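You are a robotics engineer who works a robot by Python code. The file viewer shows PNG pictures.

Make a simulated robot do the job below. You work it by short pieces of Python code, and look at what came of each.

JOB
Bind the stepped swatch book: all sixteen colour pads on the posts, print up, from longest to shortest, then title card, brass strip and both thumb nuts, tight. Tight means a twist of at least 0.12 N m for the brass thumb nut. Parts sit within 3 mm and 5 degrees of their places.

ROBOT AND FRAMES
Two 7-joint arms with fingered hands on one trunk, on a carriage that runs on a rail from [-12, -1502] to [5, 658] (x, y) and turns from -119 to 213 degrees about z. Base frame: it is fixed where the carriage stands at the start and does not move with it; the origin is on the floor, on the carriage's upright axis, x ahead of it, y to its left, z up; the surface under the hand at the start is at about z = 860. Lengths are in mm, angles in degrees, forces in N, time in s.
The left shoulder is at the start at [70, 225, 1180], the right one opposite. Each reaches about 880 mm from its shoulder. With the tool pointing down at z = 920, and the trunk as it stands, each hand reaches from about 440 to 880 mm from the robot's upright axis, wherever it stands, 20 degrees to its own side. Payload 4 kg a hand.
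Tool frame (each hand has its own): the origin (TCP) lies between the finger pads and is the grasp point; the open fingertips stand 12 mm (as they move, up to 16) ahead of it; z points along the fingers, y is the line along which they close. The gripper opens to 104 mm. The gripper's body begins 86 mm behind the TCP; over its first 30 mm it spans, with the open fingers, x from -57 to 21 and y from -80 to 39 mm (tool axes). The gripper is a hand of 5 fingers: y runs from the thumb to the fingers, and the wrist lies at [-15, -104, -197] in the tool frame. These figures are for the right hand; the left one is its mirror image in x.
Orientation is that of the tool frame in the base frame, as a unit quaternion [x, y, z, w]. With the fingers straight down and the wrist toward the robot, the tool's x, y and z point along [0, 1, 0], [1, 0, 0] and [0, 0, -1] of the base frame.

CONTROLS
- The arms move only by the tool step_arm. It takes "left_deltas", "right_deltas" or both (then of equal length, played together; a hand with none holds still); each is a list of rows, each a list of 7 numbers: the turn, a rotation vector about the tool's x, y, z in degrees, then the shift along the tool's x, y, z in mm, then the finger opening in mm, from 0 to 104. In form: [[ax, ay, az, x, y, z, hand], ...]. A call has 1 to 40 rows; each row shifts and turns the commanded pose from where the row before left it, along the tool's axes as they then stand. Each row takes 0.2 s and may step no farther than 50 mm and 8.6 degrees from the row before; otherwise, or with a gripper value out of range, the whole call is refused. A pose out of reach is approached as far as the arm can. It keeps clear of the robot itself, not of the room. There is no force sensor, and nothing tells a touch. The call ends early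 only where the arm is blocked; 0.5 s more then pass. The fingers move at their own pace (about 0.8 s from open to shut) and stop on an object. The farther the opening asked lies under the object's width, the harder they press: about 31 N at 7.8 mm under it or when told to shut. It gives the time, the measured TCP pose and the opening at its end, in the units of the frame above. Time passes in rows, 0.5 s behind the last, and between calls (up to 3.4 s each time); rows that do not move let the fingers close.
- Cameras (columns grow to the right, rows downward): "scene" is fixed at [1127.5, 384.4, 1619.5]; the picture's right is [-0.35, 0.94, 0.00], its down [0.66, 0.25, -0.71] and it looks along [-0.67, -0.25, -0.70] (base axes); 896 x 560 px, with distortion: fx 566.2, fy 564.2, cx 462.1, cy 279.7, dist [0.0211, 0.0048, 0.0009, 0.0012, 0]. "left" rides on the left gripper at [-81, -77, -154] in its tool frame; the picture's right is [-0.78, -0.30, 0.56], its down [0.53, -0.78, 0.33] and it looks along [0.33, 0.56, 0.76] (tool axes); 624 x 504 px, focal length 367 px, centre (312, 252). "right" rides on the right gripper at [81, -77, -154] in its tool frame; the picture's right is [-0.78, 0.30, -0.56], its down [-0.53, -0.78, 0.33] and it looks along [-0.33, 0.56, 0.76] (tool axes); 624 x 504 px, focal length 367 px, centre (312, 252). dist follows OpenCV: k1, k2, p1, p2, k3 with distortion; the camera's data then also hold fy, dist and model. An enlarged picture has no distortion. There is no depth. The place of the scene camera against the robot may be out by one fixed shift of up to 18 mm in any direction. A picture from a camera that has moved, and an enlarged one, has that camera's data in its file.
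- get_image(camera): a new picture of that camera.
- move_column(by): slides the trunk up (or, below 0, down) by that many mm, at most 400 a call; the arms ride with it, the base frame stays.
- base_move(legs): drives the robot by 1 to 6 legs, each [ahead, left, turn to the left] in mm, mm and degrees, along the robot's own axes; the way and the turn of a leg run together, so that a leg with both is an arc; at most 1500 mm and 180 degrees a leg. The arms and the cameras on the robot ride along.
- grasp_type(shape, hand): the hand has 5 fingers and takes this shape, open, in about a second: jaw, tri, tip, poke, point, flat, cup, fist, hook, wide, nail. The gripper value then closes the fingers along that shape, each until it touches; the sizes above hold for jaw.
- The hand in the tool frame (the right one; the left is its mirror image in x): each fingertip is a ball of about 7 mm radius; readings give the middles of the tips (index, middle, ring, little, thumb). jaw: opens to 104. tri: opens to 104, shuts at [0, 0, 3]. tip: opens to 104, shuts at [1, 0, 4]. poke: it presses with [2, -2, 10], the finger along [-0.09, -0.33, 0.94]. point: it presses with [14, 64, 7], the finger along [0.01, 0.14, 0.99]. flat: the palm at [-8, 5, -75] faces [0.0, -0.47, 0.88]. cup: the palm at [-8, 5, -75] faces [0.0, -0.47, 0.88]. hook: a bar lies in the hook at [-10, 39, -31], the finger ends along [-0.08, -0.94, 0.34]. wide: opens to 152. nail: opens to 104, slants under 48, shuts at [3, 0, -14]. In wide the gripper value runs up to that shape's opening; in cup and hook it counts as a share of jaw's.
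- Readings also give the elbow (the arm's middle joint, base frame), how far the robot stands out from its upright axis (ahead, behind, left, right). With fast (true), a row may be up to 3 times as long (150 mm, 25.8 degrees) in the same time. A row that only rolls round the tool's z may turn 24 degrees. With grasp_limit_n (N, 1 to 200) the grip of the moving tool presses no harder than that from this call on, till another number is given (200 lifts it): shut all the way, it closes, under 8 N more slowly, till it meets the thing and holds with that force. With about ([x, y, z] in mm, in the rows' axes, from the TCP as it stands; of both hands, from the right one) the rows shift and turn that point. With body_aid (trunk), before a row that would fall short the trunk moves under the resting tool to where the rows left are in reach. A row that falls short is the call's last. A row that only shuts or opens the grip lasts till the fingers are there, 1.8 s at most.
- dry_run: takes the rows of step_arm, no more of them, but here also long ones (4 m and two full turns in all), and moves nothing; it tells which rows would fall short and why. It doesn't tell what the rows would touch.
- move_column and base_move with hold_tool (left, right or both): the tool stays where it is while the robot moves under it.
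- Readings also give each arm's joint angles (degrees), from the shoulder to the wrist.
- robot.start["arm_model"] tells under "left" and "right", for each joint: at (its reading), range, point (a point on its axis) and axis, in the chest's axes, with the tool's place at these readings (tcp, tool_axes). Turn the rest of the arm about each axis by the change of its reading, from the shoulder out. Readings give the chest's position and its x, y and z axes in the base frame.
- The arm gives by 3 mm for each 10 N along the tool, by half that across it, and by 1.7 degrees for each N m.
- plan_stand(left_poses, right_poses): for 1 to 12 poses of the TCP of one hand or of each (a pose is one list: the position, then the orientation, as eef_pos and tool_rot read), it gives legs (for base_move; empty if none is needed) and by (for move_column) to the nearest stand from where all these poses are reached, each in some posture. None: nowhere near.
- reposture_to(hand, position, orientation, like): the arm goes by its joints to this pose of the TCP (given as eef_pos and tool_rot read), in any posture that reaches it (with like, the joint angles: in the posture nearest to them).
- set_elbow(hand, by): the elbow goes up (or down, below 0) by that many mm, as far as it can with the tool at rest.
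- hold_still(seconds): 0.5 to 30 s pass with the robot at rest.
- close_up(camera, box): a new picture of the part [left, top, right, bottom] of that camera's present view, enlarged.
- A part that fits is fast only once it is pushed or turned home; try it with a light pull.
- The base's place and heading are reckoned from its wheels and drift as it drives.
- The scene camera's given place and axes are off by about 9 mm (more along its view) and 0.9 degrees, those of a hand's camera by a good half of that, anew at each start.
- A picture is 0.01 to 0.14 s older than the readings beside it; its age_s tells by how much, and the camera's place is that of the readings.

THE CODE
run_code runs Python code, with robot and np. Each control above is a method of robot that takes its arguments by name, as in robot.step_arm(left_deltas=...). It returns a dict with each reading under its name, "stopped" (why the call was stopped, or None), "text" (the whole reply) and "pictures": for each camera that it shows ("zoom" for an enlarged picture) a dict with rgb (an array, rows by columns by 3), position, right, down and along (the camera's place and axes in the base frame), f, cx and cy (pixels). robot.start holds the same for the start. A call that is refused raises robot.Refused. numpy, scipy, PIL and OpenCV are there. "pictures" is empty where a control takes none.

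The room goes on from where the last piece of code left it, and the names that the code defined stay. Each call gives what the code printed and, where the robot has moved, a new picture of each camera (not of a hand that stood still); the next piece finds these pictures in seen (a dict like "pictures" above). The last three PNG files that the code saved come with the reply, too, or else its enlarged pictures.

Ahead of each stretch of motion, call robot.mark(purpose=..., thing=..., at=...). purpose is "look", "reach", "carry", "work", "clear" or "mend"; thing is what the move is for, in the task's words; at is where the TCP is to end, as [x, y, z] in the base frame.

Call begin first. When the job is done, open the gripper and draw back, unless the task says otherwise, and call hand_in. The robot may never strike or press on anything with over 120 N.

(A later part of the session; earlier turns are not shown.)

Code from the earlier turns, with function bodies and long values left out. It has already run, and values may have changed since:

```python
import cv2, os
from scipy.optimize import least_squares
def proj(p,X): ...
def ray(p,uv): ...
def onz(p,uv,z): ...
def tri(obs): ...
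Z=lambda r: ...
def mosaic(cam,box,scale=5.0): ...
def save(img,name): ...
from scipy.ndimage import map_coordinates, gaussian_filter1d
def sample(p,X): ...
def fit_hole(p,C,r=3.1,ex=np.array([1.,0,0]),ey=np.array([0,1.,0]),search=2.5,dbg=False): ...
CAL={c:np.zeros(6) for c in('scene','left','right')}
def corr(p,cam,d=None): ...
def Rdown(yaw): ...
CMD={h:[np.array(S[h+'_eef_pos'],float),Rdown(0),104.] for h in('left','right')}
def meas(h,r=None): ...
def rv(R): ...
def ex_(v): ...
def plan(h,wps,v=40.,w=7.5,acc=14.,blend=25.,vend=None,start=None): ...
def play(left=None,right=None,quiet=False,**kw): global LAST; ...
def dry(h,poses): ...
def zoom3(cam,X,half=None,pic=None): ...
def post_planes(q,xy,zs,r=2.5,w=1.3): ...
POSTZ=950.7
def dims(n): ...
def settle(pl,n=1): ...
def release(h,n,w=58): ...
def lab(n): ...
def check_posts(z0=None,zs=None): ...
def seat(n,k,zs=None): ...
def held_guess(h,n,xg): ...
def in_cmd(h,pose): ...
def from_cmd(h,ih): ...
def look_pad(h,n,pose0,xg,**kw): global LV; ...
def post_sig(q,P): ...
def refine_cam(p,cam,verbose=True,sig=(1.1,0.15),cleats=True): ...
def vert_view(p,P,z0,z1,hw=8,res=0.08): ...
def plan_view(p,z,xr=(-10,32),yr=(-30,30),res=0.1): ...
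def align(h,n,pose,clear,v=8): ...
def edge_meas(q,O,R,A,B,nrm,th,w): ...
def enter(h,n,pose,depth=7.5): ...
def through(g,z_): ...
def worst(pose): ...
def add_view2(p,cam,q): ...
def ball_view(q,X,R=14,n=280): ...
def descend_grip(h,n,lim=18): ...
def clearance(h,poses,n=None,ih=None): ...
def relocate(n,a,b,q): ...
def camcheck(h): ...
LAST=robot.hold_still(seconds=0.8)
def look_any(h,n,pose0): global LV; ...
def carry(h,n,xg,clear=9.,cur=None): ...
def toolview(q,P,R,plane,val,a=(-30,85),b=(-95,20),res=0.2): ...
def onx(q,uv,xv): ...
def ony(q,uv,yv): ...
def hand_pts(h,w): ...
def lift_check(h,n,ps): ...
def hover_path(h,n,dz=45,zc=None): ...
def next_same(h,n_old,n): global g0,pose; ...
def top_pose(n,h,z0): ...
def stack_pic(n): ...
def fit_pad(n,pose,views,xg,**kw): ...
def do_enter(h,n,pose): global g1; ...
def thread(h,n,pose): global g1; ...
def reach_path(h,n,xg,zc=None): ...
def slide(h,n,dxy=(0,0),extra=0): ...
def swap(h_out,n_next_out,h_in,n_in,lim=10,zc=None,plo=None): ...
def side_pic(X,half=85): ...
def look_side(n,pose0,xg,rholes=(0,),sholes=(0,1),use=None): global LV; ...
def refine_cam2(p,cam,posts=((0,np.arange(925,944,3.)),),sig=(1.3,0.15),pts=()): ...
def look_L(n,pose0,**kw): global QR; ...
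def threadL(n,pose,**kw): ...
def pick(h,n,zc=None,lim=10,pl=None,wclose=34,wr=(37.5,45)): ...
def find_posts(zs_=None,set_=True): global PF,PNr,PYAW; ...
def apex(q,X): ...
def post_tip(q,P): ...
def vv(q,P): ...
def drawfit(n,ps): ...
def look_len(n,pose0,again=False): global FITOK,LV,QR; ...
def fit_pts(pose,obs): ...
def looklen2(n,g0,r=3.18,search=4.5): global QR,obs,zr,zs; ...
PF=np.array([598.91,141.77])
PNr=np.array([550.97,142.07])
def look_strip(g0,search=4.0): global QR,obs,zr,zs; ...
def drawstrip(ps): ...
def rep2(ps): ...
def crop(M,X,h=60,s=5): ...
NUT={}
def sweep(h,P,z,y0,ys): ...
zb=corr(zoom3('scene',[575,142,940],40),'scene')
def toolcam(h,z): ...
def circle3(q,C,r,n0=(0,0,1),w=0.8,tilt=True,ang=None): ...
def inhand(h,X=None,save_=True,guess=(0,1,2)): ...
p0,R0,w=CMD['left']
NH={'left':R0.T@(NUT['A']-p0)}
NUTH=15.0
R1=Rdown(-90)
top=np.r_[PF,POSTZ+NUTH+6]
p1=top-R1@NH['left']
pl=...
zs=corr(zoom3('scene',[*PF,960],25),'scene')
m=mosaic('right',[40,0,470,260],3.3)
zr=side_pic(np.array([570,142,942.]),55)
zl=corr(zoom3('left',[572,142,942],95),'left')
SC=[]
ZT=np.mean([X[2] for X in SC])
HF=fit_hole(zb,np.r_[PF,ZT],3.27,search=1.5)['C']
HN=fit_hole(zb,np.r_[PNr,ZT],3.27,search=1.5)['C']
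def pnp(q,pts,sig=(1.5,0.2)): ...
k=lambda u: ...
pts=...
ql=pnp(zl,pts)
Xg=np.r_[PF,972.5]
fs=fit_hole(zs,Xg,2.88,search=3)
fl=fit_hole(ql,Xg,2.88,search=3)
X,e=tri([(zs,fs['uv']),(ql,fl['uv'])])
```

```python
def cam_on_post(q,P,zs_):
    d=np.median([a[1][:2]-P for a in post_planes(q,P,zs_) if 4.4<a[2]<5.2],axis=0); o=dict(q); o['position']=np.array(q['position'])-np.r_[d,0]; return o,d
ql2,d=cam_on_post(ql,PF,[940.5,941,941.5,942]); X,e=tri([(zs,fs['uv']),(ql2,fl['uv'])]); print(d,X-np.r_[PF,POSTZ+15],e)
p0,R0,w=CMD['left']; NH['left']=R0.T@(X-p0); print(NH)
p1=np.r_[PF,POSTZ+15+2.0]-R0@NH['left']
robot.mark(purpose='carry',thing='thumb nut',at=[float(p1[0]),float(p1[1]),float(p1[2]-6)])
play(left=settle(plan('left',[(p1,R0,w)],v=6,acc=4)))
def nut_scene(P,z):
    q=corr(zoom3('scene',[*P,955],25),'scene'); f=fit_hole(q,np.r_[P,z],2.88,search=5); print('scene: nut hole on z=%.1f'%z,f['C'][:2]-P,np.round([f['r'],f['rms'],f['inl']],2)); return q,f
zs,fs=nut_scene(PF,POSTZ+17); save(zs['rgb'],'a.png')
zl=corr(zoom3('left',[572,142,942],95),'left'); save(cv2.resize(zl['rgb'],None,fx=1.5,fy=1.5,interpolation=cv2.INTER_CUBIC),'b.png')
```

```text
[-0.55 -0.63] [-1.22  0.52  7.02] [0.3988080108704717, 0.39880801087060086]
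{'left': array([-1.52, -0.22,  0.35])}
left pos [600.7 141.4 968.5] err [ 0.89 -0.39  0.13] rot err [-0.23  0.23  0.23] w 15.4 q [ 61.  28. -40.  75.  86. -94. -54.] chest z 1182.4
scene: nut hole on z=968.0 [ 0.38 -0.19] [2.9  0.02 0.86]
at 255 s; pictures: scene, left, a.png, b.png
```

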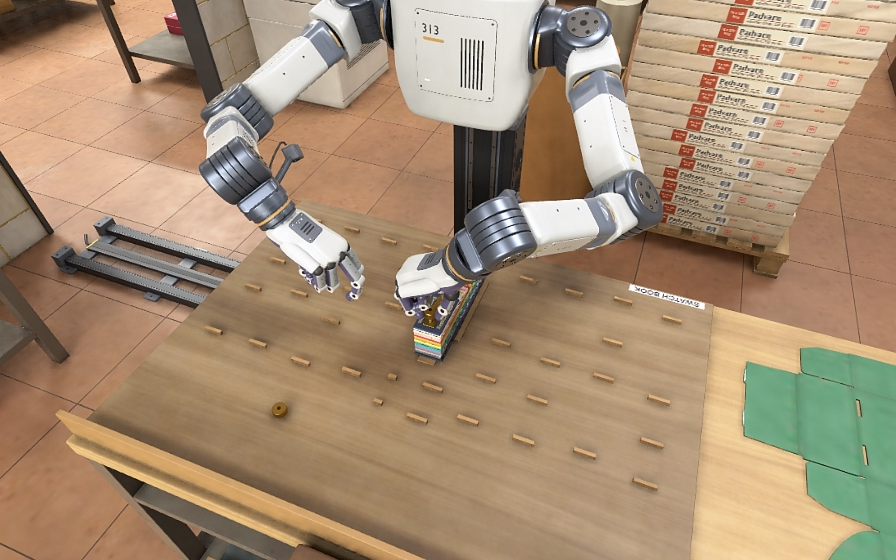

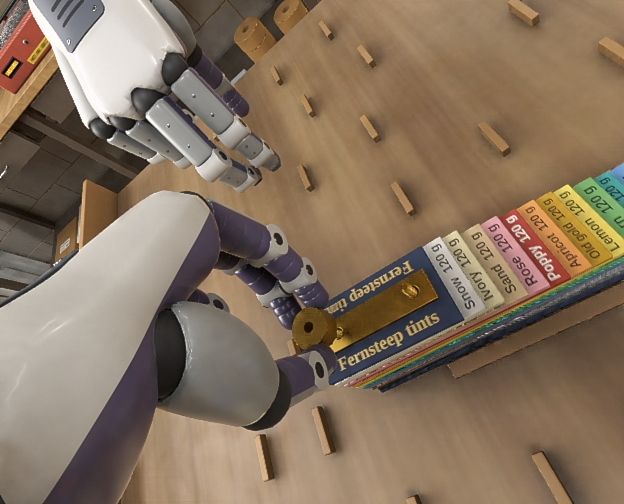

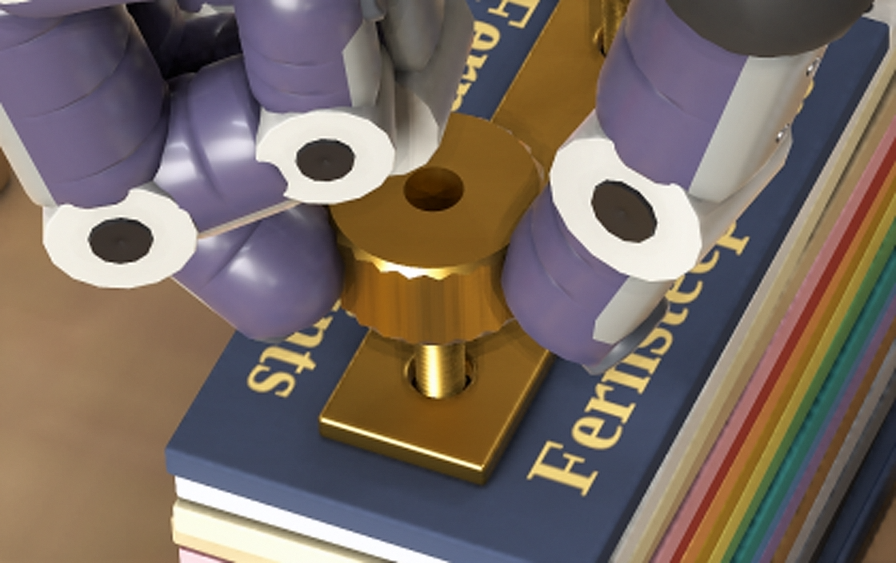

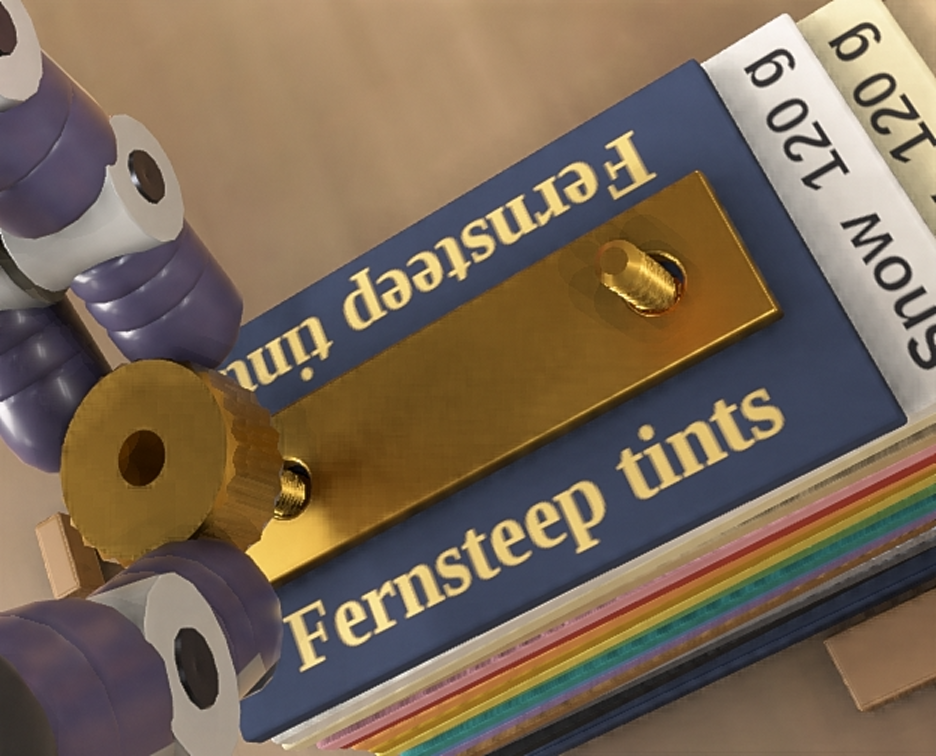

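```python
p0,R0,w=CMD['left']; p1=p0+[-0.25,0.25,0]
robot.mark(purpose='carry',thing='thumb nut',at=[float(p1[0]),float(p1[1]),float(p1[2]-5)])
play(left=[(p1-[0,0,d],R0,w) for d in(1.2,2.6,4.0,5.0,5.0)])
def nut_z(P,zg):
    q=corr(zoom3('scene',[*P,950],25),'scene'); f=fit_hole(q,np.r_[P,zg],2.88,search=5); d=ray(q,f['uv'])[0]; o=q['position']
    t=((P-o[:2])@d[:2])/(d[:2]@d[:2]); X=o+t*d; print('scene: nut top on the axis z=%.2f'%X[2],'lateral',X[:2]-P,np.round([f['r'],f['rms'],f['inl']],2)); return q,X
zs,X=nut_z(PF,964); save(zs['rgb'],'a.png'); print(CMD['left'][0],LAST['left_fingertips'])
def hand_view(h):
    z=Z(robot.close_up(camera=h,box=[250,270,390,383] if h=='left' else [234,270,374,383])); return z
hv=hand_view('left'); save(hv['rgb'],'b.png')
```

```text
left pos [600.6 141.5 964.4] err [ 1.04 -0.54  1.03] rot err [-0.23  0.23  0.23] w 15.1 q [ 61.  28. -40.  76.  85. -94. -54.] chest z 1182.4
scene: nut top on the axis z=963.21 lateral [-0.11  0.24] [2.89 0.01 0.94]
[599.56 142.04 963.37] [[-9.5, 15.3, 4.0], [9.2, 12.8, 3.4], [25.3, -5.1, -65.1], [37.7, -6.6, -71.2], [-0.3, -15.7, 2.7]]
at 256 s; pictures: scene, left, a.png, b.png
```

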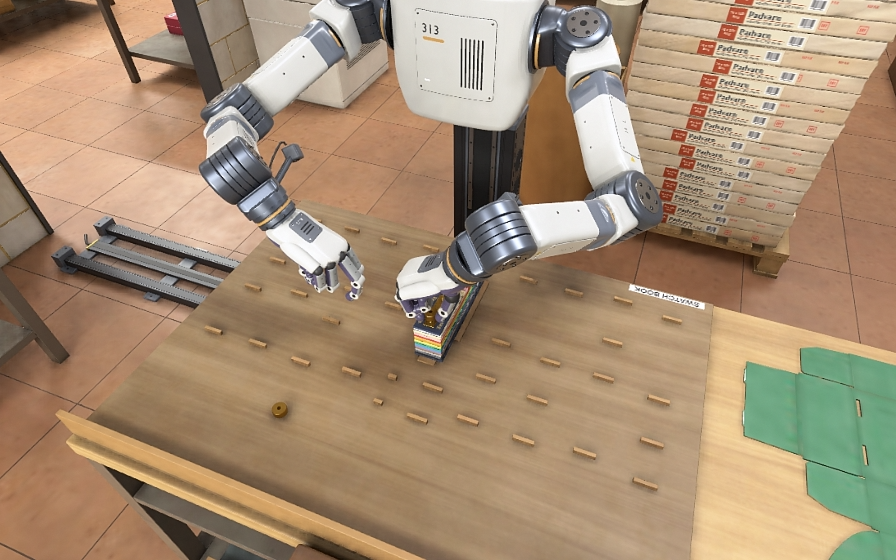

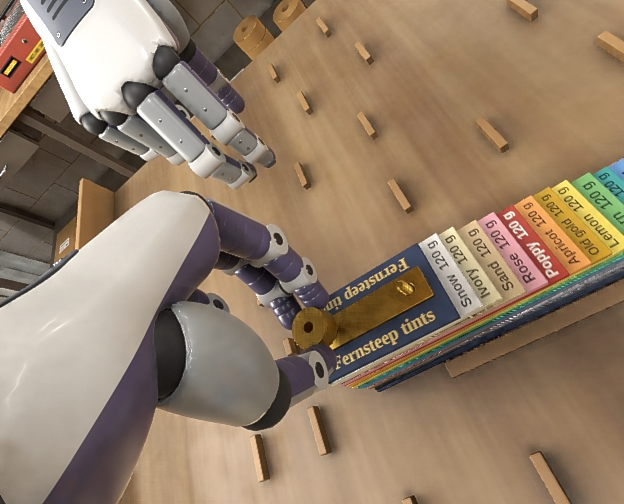

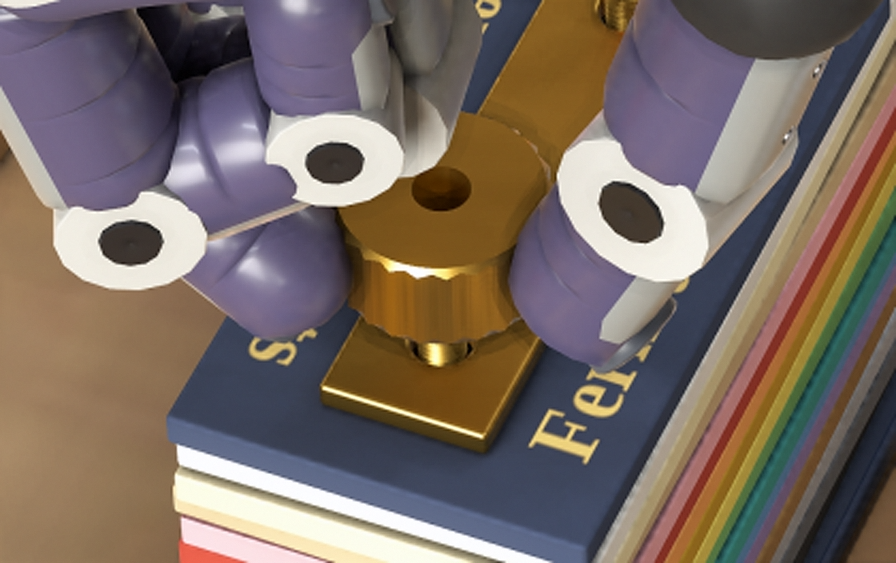

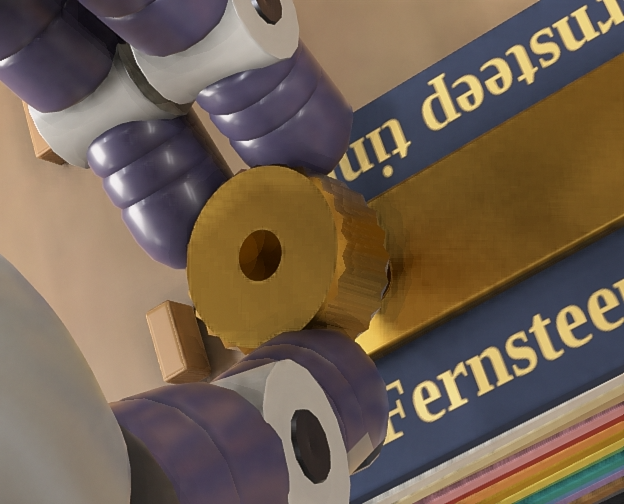

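```python
p0,R0,w=CMD['left']
robot.mark(purpose='carry',thing='thumb nut',at=[float(p0[0]),float(p0[1]),float(p0[2]-3)])
play(left=[(p0-[0,0,d],R0,w) for d in(1.5,3.0,3.0)])
zs,X=nut_z(PF,961); save(zs['rgb'],'a.png'); print(CMD['left'][0],LAST['left_fingertips'])
hv2=hand_view('left'); save(np.hstack([hv['rgb'],hv2['rgb']]),'b.png')
```

```text
left pos [601.  142.1 960.5] err [1.44 0.06 0.13] rot err [-0.23  0.23  0.23] w 14.9 q [ 60.  28. -40.  76.  85. -93. -54.] chest z 1182.4
scene: nut top on the axis z=959.82 lateral [ 0.2  -0.43] [2.93 0.03 0.88]
[599.56 142.04 960.37] [[-9.5, 15.3, 4.0], [9.2, 12.8, 3.4], [24.7, -4.6, -64.5], [37.7, -6.6, -71.2], [-0.2, -14.8, 2.5]]
at 257 s; pictures: scene, left, a.png, b.png
```

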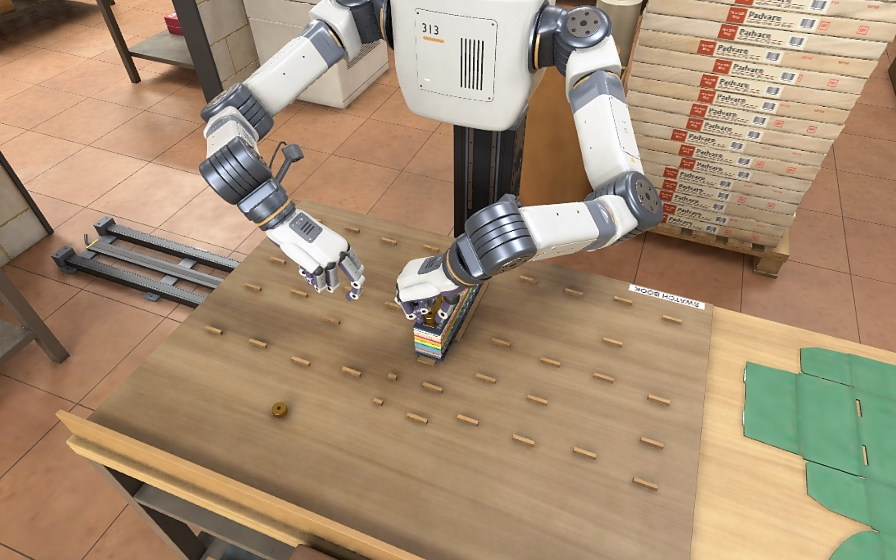

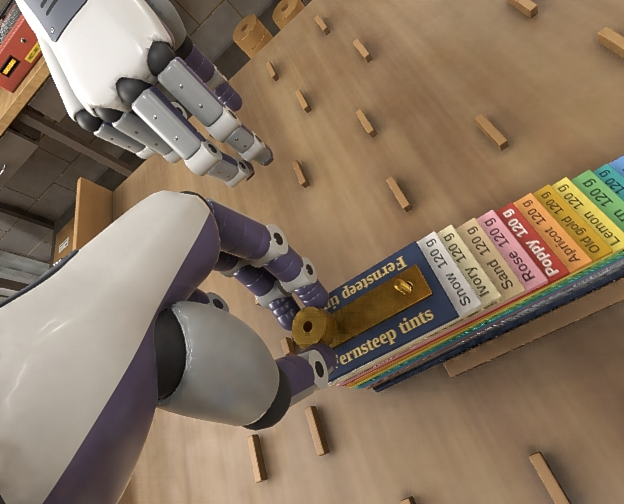

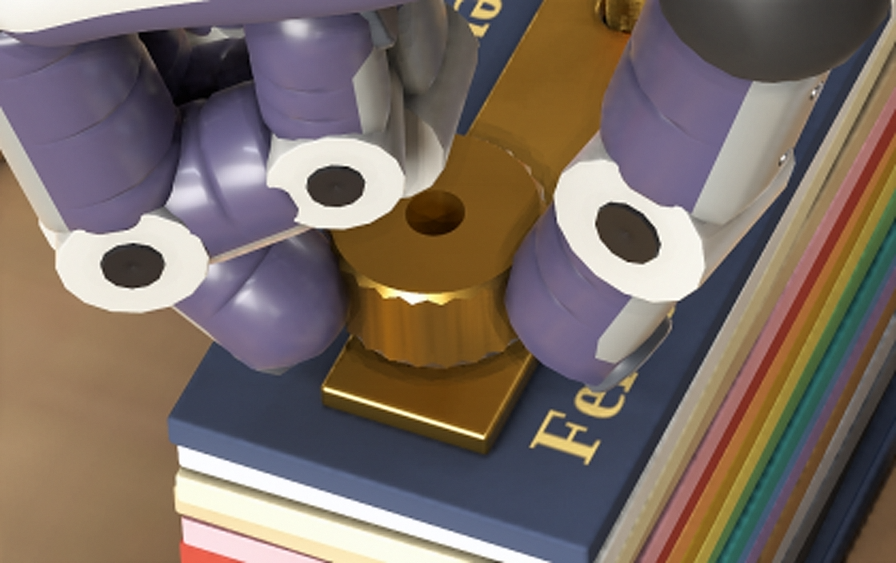

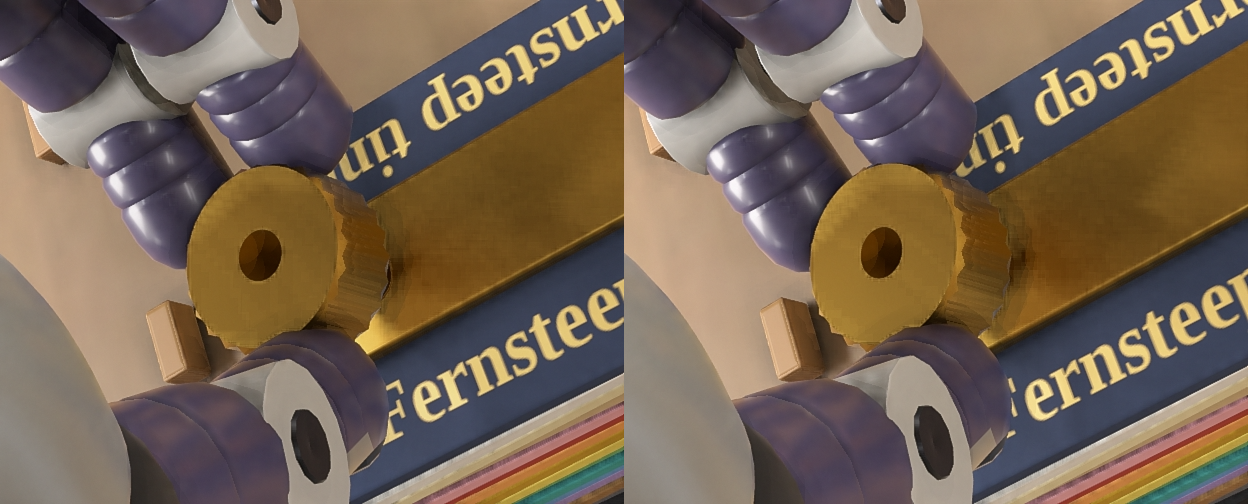

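```python
def camtool(h,z):
    """picture of a hand camera with a fixed pose in the tool frame (free of reading noise)"""
    p=robot.get_image(camera=h)['pictures'][h]; 
    s=-1 if h=='left' else 1
    r=np.array([-0.78,0.30*s,-0.56*s]) ; 
    P,R=meas(h); o=dict(z); q=corr(z,h)
    for k in('right','down','along'): o[k]=R.T@np.array(q[k])
    o['position']=CAMT[h]; return o
P,R=meas('left'); zz=robot.get_image(camera='left')['pictures']['left']; print(R.T@(np.array(zz['position'])-P), [np.round(R.T@np.array(zz[k]),3) for k in('right','down','along')])
CAMT={}
for h,s in(('left',-1),('right',1)):
    Rc=np.array([[-0.78,0.30*s,-0.56*s],[-0.53*s,-0.78,0.33],[-0.33*s,0.56,0.76]]); CAMT[h]=np.array([81*s,-77,-154.])+CAL[h][:3]@Rc
print(CAMT)
for v in(hv,hv2):
    qt=camtool('left',v); f=fit_hole(qt,(-1,0,2),10.15,search=3); C,n,e=circle3(qt,f['C'],10.17); print(C,np.degrees(n[:2]),e,fit_hole(qt,C,2.88,search=1)['C']-C)
C,n,e=circle3(zs,X,10.17,ang=np.radians(np.linspace(-60,190,80))); print('scene',C-np.r_[PF,0],np.degrees(n[:2]),e)
```

```text
[ -81.1   -77.21 -153.29] [array([-0.78, -0.3 ,  0.56]), array([ 0.54, -0.78,  0.33]), array([0.33, 0.56, 0.76])]
{'left': array([ -83.59,  -71.71, -151.91]), 'right': array([  85.43,  -82.93, -158.83])}
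[-1.63 -0.68  0.79] [0.09 0.2 ] 0.017821029554693984 [-0.01 -0.    0.  ]
[-1.34  0.17  0.61] [-1.55 -1.23] 0.026593733078344783 [-0.01  0.01  0.  ]
scene [  2.17   0.51 962.27] [ 1.68 -0.96] 0.028395378864729537
at 257 s; pictures: none, as the robot has not moved
```

```python
p0,R0,w=CMD['left']; nh=np.r_[NH['left'][:2],0]; A=p0+R0@nh+[-0.65,0.5,0]
pl=[]
for y,dz in((-90,0.5),(-94,1.0),(-101,1.3),(-109,1.5),(-117,1.5),(-124,1.5),(-130,1.5),(-133,1.5),(-133,1.5)):
    R=Rdown(y); pl.append((A-R@nh-[0,0,dz],R,w))
dry('left',pl)
robot.mark(purpose='work',thing='thumb nut',at=list(map(float,pl[-1][0])))
play(left=pl); print(LAST['left_fingertips'])
def nut_hand(h,show=None):
    v=hand_view(h); qt=camtool(h,v); f=fit_hole(qt,(0,0,2),10.15,search=5); C,n,e=circle3(qt,f['C'],10.17); print('in hand',C,'tilt',np.degrees(n[:2]),round(e,3),'| on z=1:',onz(qt,proj(qt,C)[0],1.0).ravel()[:2]); return v,C,n
hv3,C,n=nut_hand('left'); save(np.hstack([hv2['rgb'],hv3['rgb']]),'b.png')
zr=side_pic(np.r_[PF,948],35); zs=zoom3('scene',[*PF,950],25); save(np.hstack([cv2.resize(zs['rgb'],(802,504)),zr['rgb']]),'a.png')
```

```text
9 rows; every row is in reach
left fingertips at the last pose, as now bent (base frame): [[582.0, 137.0, 956.0], [597.0, 126.0, 956.0], [620.0, 128.0, 1025.0], [630.0, 121.0, 1031.0], [609.0, 152.0, 956.0]]
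left pos [599.7 142.5 960.7] err [1.35 0.94 1.83] rot err [-0.15 -0.06  0.08] w 14.6 q [  74.   20.  -57.   52.   98. -110.  -98.] chest z 1181.9
[[-9.5, 15.3, 4.0], [7.6, 13.1, 4.8], [24.7, -4.6, -64.5], [37.7, -6.6, -71.2], [0.2, -16.2, 2.4]]
in hand [-0.8  -0.2   0.05] tilt [-0.27  0.05] 0.022 | on z=1: [-0.28  0.24]
at 259 s; pictures: scene, left, b.png, a.png
```

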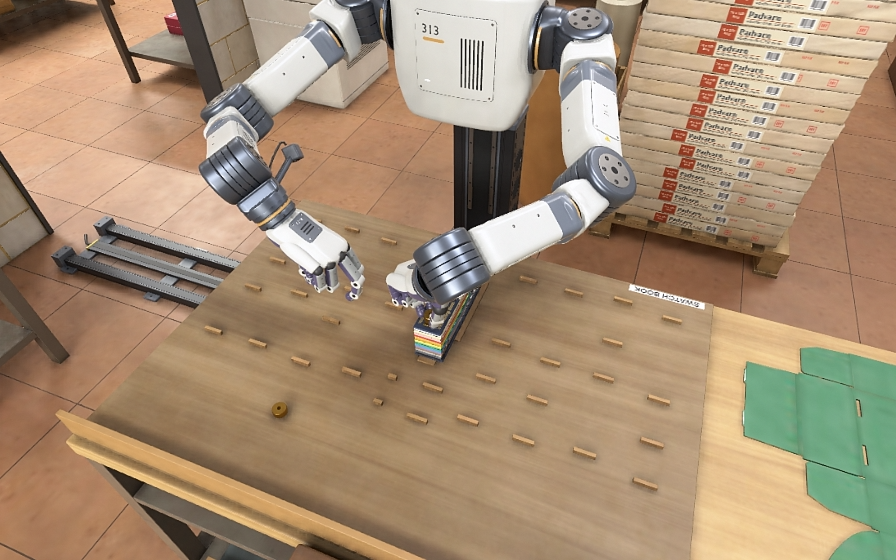

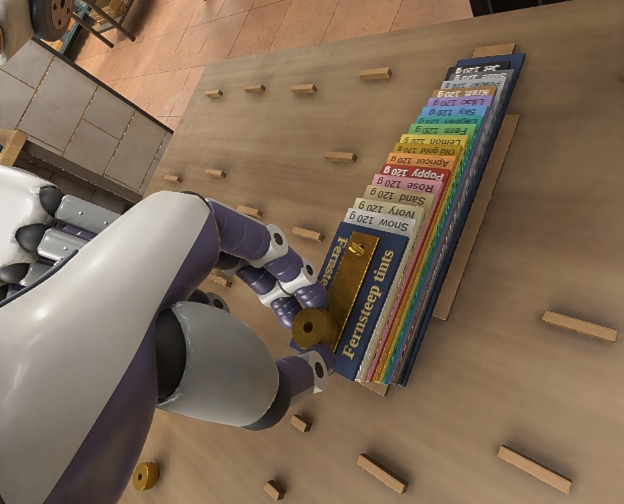

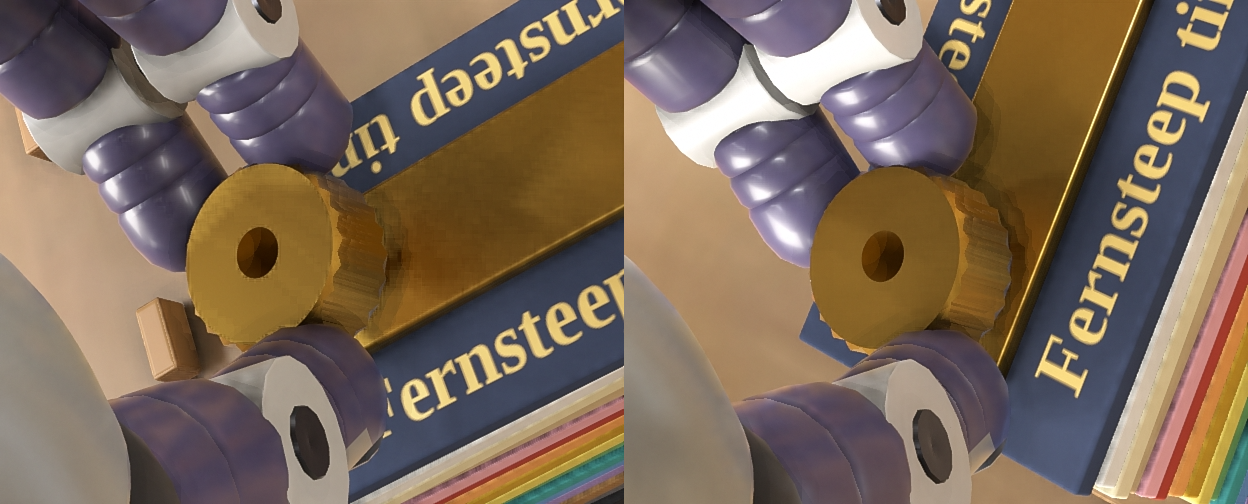

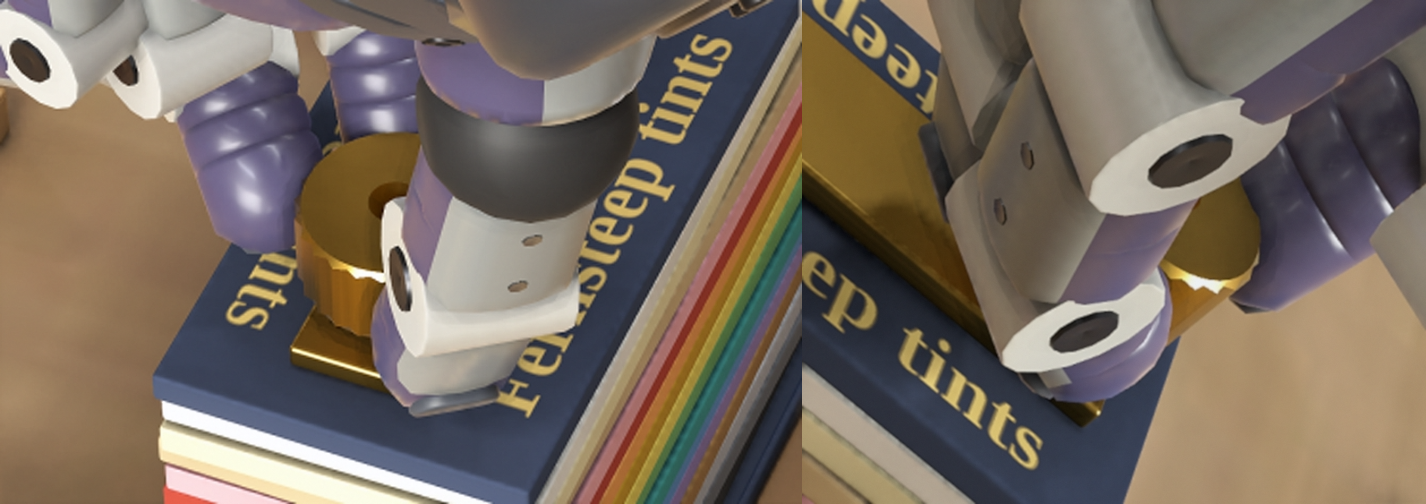

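```python
def nut_rim(P,zg,a0,a1,cam='scene',q=None,draw=True):
    """height of the nut's top from an arc of its rim (azimuths a0..a1), the nut on the post's axis"""
    q=q or corr(zoom3('scene',[*P,950],25),'scene'); ang=np.radians(np.linspace(a0,a1,50)); D=np.c_[np.cos(ang),np.sin(ang),0*ang]
    zs_=np.arange(zg-4,zg+4,0.05); sc=[]
    for z in zs_:
        C=np.r_[P,z]; a=sample(q,C+D*10.02); b=sample(q,C+D*10.32); sc.append(np.sqrt(np.linalg.norm(np.nan_to_num(a-b),axis=-1)).mean())
    sc=gaussian_filter1d(np.array(sc),2); z=zs_[sc.argmax()]
    im=q['rgb'].copy(); t=np.linspace(0,2*np.pi,80)
    for r in(10.17,2.88): cv2.polylines(im,[np.int32(proj(q,np.c_[P[0]+r*np.cos(t),P[1]+r*np.sin(t),z+0*t])*16)],True,(0,255,0),1,cv2.LINE_AA,4)
    return z,im
z,im=nut_rim(PF,959,190,350); print(z); save(im,'a.png')
q=corr(zoom3('scene',[*PF,950],25),'scene'); print(circle3(q,np.r_[PF,z],10.17,ang=np.radians(np.linspace(170,370,80)),tilt=False), fit_hole(q,np.r_[PF,z],2.88,search=1))
```

```text
957.8999999999974
(array([599.23, 142.54, 959.15]), array([ 0., -0.,  1.]), 0.026361245876422253) {'C': array([598.24, 142.  , 957.9 ]), 'uv': array([439.97, 224.97]), 'r': np.float64(2.8344644175387192), 'rms': 0.032725137666996154, 'inl': 0.8611111111111112}
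at 259 s; pictures: a.png
```

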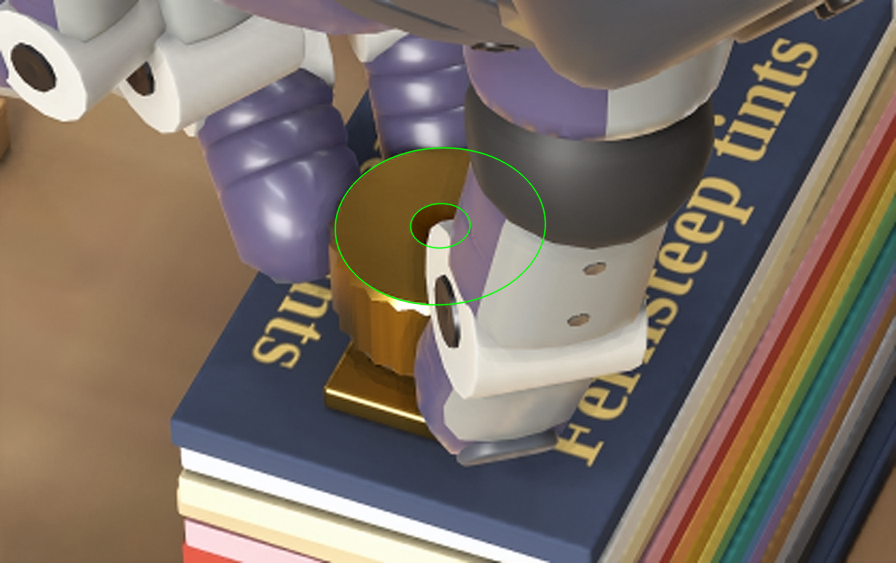

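```python
def yaw_of(R): return float(np.degrees(np.arctan2(R[1,1],R[0,1])))
def prof(y0,y1,vmax,acc):
    L=abs(y1-y0); s=np.linspace(0,L,400); v=np.minimum(vmax,np.minimum(np.sqrt((acc/2)**2*0.5+2*acc*s),np.sqrt((acc/2)**2*0.5+2*acc*(L-s))))
    t=np.r_[0,np.cumsum(np.diff(s)/((v[1:]+v[:-1])/2))]; n=int(np.ceil(t[-1])); return y0+np.sign(y1-y0)*np.interp(np.arange(1,n+1)/n*t[-1],t,s)
AX={'left':A[:2].copy()}; print(AX,PF)
p0,R0,w=CMD['left']; c=np.r_[AX['left'],p0[2]-0.5]
ys=prof(yaw_of(R0),20,19,8); print(np.round(ys))
pl=[(p0,R0,29),(c,R0,29)]+[(c,Rdown(y),29) for y in ys]
dry('left',pl)
```

```text
{'left': array([597.38, 142.76])} [598.28 142.01]
[-126. -112.  -94.  -75.  -56.  -38.  -19.   -1.   13.   20.]
12 rows; every row is in reach
left fingertips at the last pose, as now bent (base frame): [[615.0, 139.0, 955.0], [607.0, 155.0, 955.0], [586.0, 165.0, 1024.0], [580.0, 176.0, 1030.0], [583.0, 137.0, 956.0]]
at 259 s; pictures: scene
```

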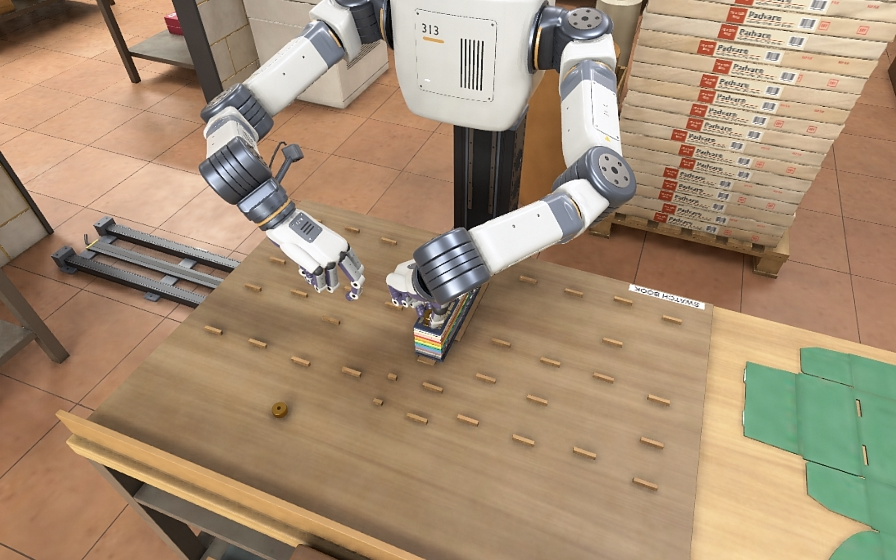

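```python
AX['left']=np.array([597.8,142.3]); c=np.r_[AX['left'],p0[2]-0.5]
pl=[(p0,R0,29),(c,R0,29)]+[(c,Rdown(y),29) for y in ys]
robot.mark(purpose='work',thing='thumb nut',at=list(map(float,c)))
t0=LAST['clock']; play(left=pl); print(LAST['clock']-t0,LAST['left_fingertips'])
hv4,C,n=nut_hand('left'); save(hv4['rgb'],'b.png')
zr=side_pic(np.r_[PF,948],30); zs=zoom3('scene',[*PF,950],25); save(np.hstack([cv2.resize(zs['rgb'],(802,504)),zr['rgb']]),'a.png')
```

```text
left pos [598.9 141.9 959.1] err [ 1.1  -0.4   0.73] rot err [-0.33 -0.47 -0.21] w 29.9 q [  65.   32.  -62.  104.   34. -101.   75.] chest z 1178.9
3.3999999999999773 [[-9.1, 21.8, 4.1], [8.7, 22.4, 3.8], [25.0, -7.6, -55.8], [36.4, -9.2, -61.8], [0.0, -22.7, 3.7]]
in hand [ 0.49 -1.34  0.14] tilt [0.1  0.01] 0.02 | on z=1: [ 0.96 -0.94]
at 262 s; pictures: scene, left, b.png, a.png
```

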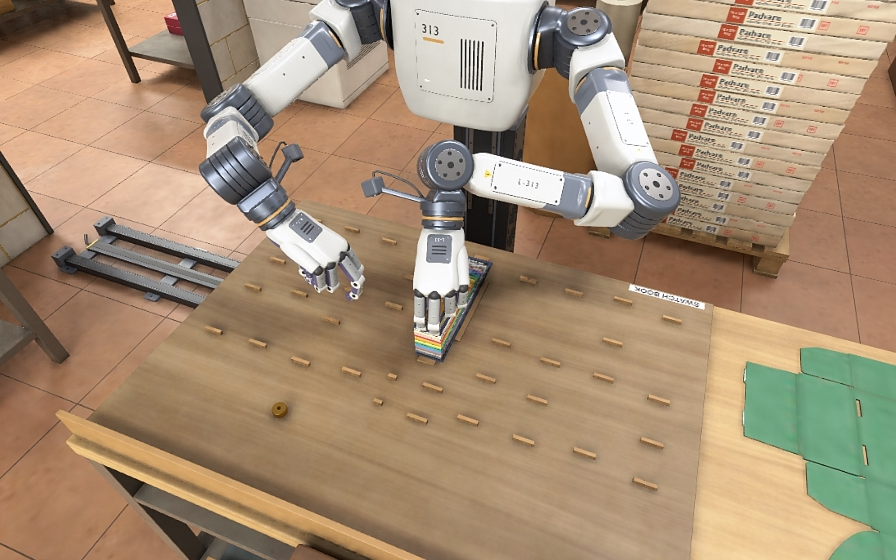

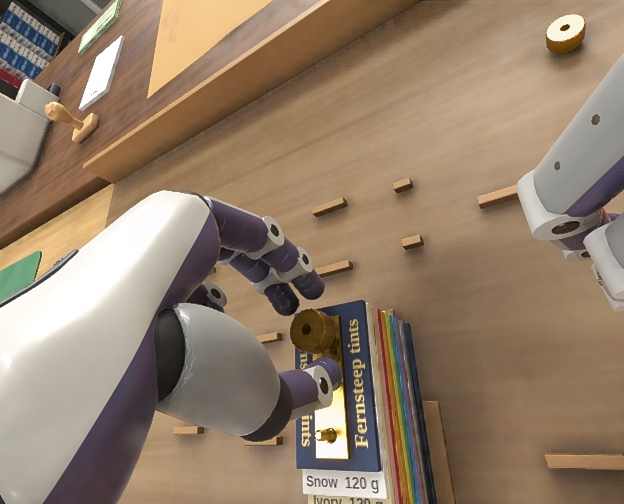

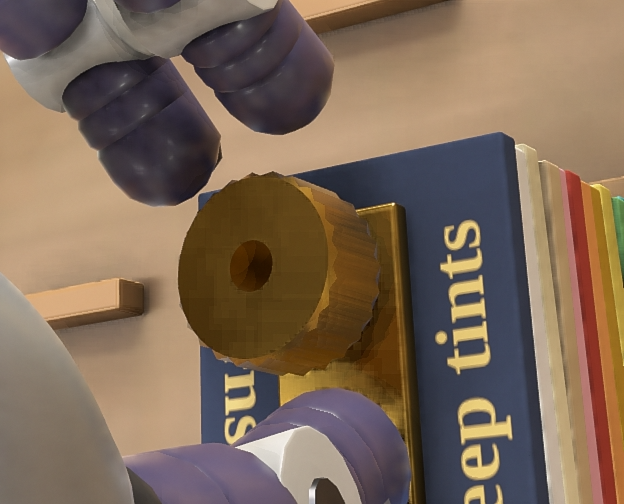

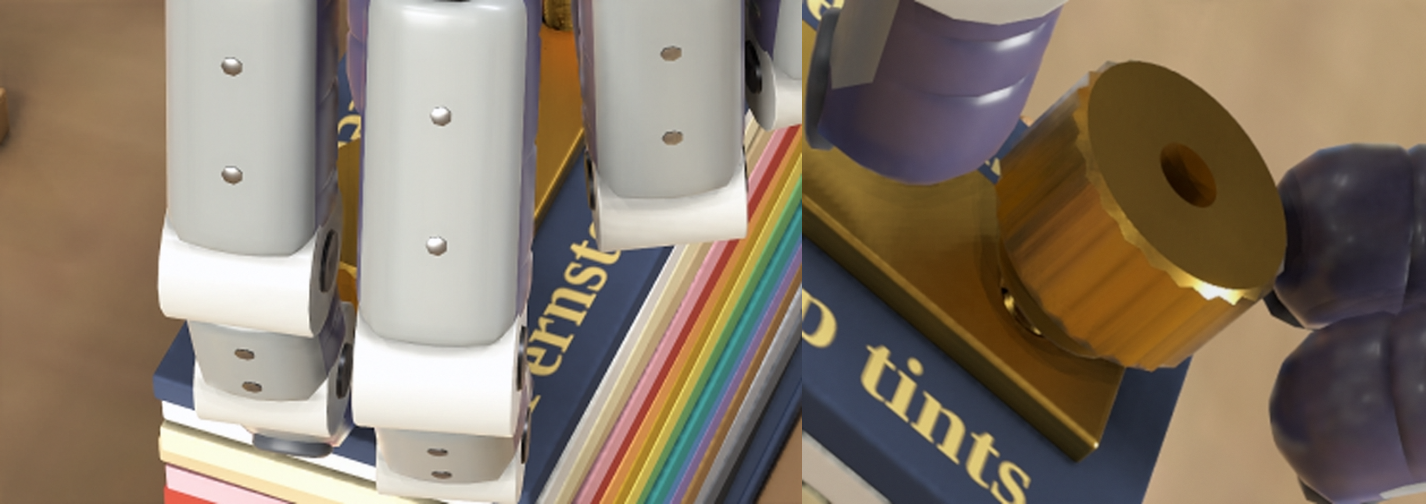

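```python
def nut_side(P,zg):
    q=side_pic(np.r_[P,950],30); f=fit_hole(q,np.r_[P,zg],2.88,search=5); d=ray(q,f['uv'])[0]; o=q['position']
    t=((P-o[:2])@d[:2])/(d[:2]@d[:2]); X=o+t*d; print('side: nut top z=%.2f'%X[2],'lateral',X[:2]-P,np.round([f['r'],f['rms'],f['inl']],2)); return q,X
zr0,X=nut_side(PF,958)
AX['left']=np.array([597.5,142.3])
def stroke(h,y1,z=None,lim=8,v=13,acc=5,wc=6):
    p0,R0,w=CMD[h]; c=np.r_[AX[h],p0[2] if z is None else z]
    pl=[(c,R0,wc)]*3+[(c,Rdown(y),wc) for y in prof(yaw_of(R0),y1,v,acc)]
    robot.mark(purpose='work',thing='thumb nut',at=list(map(float,c)))
    t0=LAST['clock']; r=play(**{h:pl},grasp_limit_n=lim); print(round(LAST['clock']-t0,1),'s',len(pl),'rows',[LAST[h+'_fingertips'][i] for i in(0,1,4)]); return r
def back(h,y1,z=None,wo=28):
    p0,R0,w=CMD[h]; c=np.r_[AX[h],p0[2] if z is None else z]
    pl=[(p0,R0,wo),(c,R0,wo)]+[(c,Rdown(y),wo) for y in prof(yaw_of(R0),y1,19,8)]
    robot.mark(purpose='work',thing='thumb nut',at=list(map(float,c)))
    return play(**{h:pl})
stroke('left',-135,z=958.0)
hv5,C,n=nut_hand('left'); save(np.hstack([hv4['rgb'],hv5['rgb']]),'b.png')
z,im=nut_rim(PF,957,190,350); print(z); save(im,'a.png')
```

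```text
side: nut top z=958.88 lateral [-0.25  0.08] [2.85 0.   1.  ]
left pos [598.9 142.  958.9] err [ 1.4 -0.3  0.9] rot err [-0.42  0.18 -0.03] w 16.8 q [  76.   20.  -61.   50.  102. -109. -100.] chest z 1179.4
4.2 s 17 rows [[-9.1, 13.2, 3.1], [9.1, 14.9, 4.2], [-0.3, -15.1, 3.1]]
in hand [0.57 0.36 0.32] tilt [-0.35 -0.23] 0.024 | on z=1: [0.95 0.68]
958.1499999999953
at 266 s; pictures: scene, left, b.png, a.png
```

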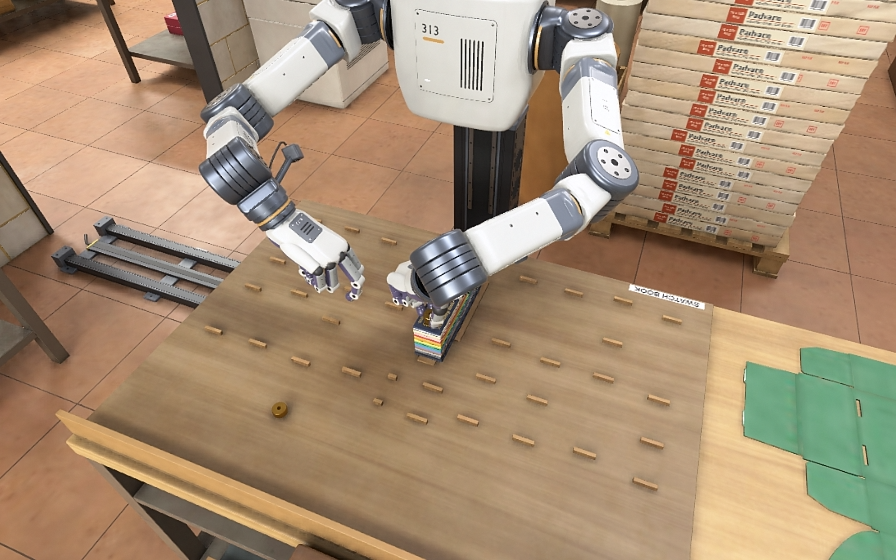

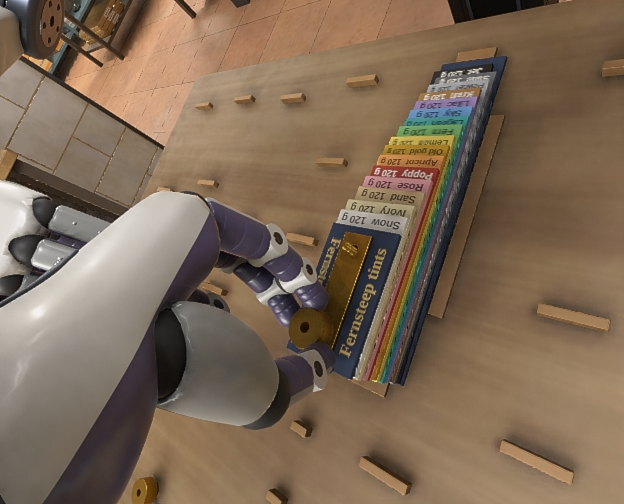

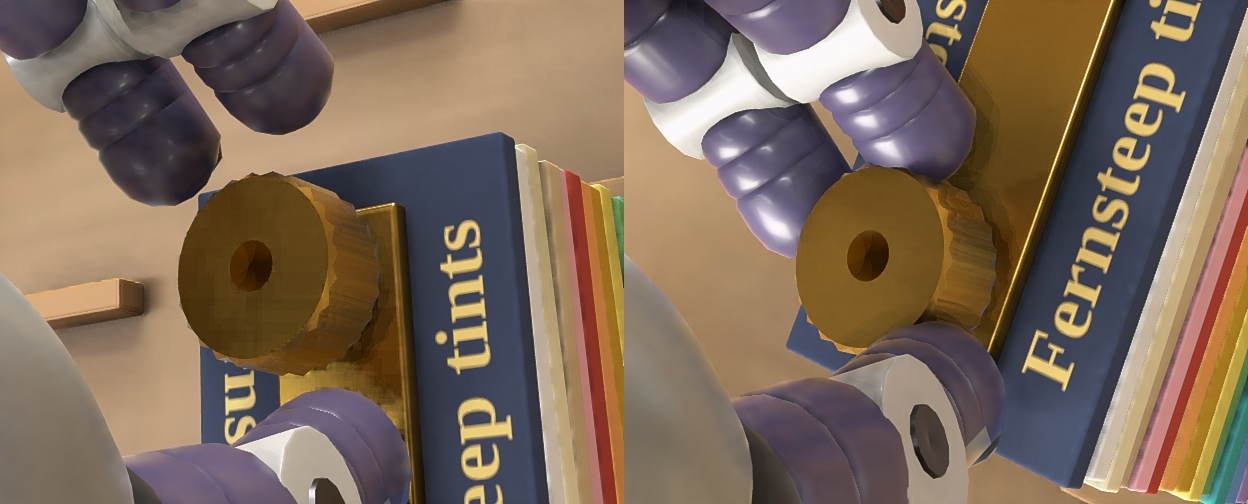

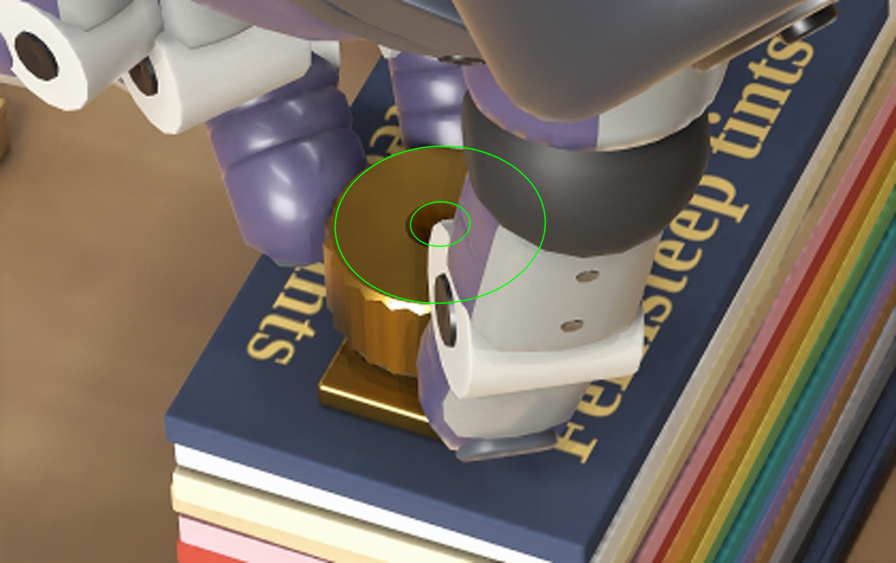

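```python
back('left',20)
zr1,X=nut_side(PF,958)
hv6,C,n=nut_hand('left')
save(np.hstack([zr0['rgb'],zr1['rgb']]),'a.png')
def shift_between(a,b,box):
    x0,y0,x1,y1=box; A=cv2.cvtColor(a,cv2.COLOR_RGB2GRAY).astype(np.float32); B=cv2.cvtColor(b,cv2.COLOR_RGB2GRAY).astype(np.float32)
    r=cv2.matchTemplate(B,A[y0:y1,x0:x1],cv2.TM_CCOEFF_NORMED); _,mx,_,(i,j)=cv2.minMaxLoc(r)
    def sub(l,c,r_): return 0.5*(l-r_)/(l-2*c+r_)
    return np.array([i+sub(*r[j,i-1:i+2])-x0,j+sub(*r[j-1:j+2,i])-y0]),round(mx,2)
print(shift_between(zr0['rgb'],zr1['rgb'],(340,130,430,220)),shift_between(zr0['rgb'],zr1['rgb'],(50,360,240,490)),zr0['cx'],zr1['cx'],zr0['cy'],zr1['cy'])
print(proj(zr1,[[*PF,958],[*PF,957]]))
```

```text
left pos [598.6 142.4 959. ] err [1.1 0.1 1. ] rot err [-0.36 -0.31  0.2 ] w 27.9 q [  66.   32.  -64.  104.   36. -100.   76.] chest z 1181.2
side: nut top z=957.91 lateral [-0.11  0.03] [2.85 0.   1.  ]
in hand [-0.66 -1.44 -0.03] tilt [-0.04  0.43] 0.012 | on z=1: [-0.09 -0.96]
(array([-7.2 , -1.73], dtype=float32), 1.0) (array([-5.14, -4.15], dtype=float32), 1.0) -222.9 -222.9 1378.3 1368.0
[[369.59 190.  ]
 [361.01 197.47]]
at 270 s; pictures: scene, left, a.png
```

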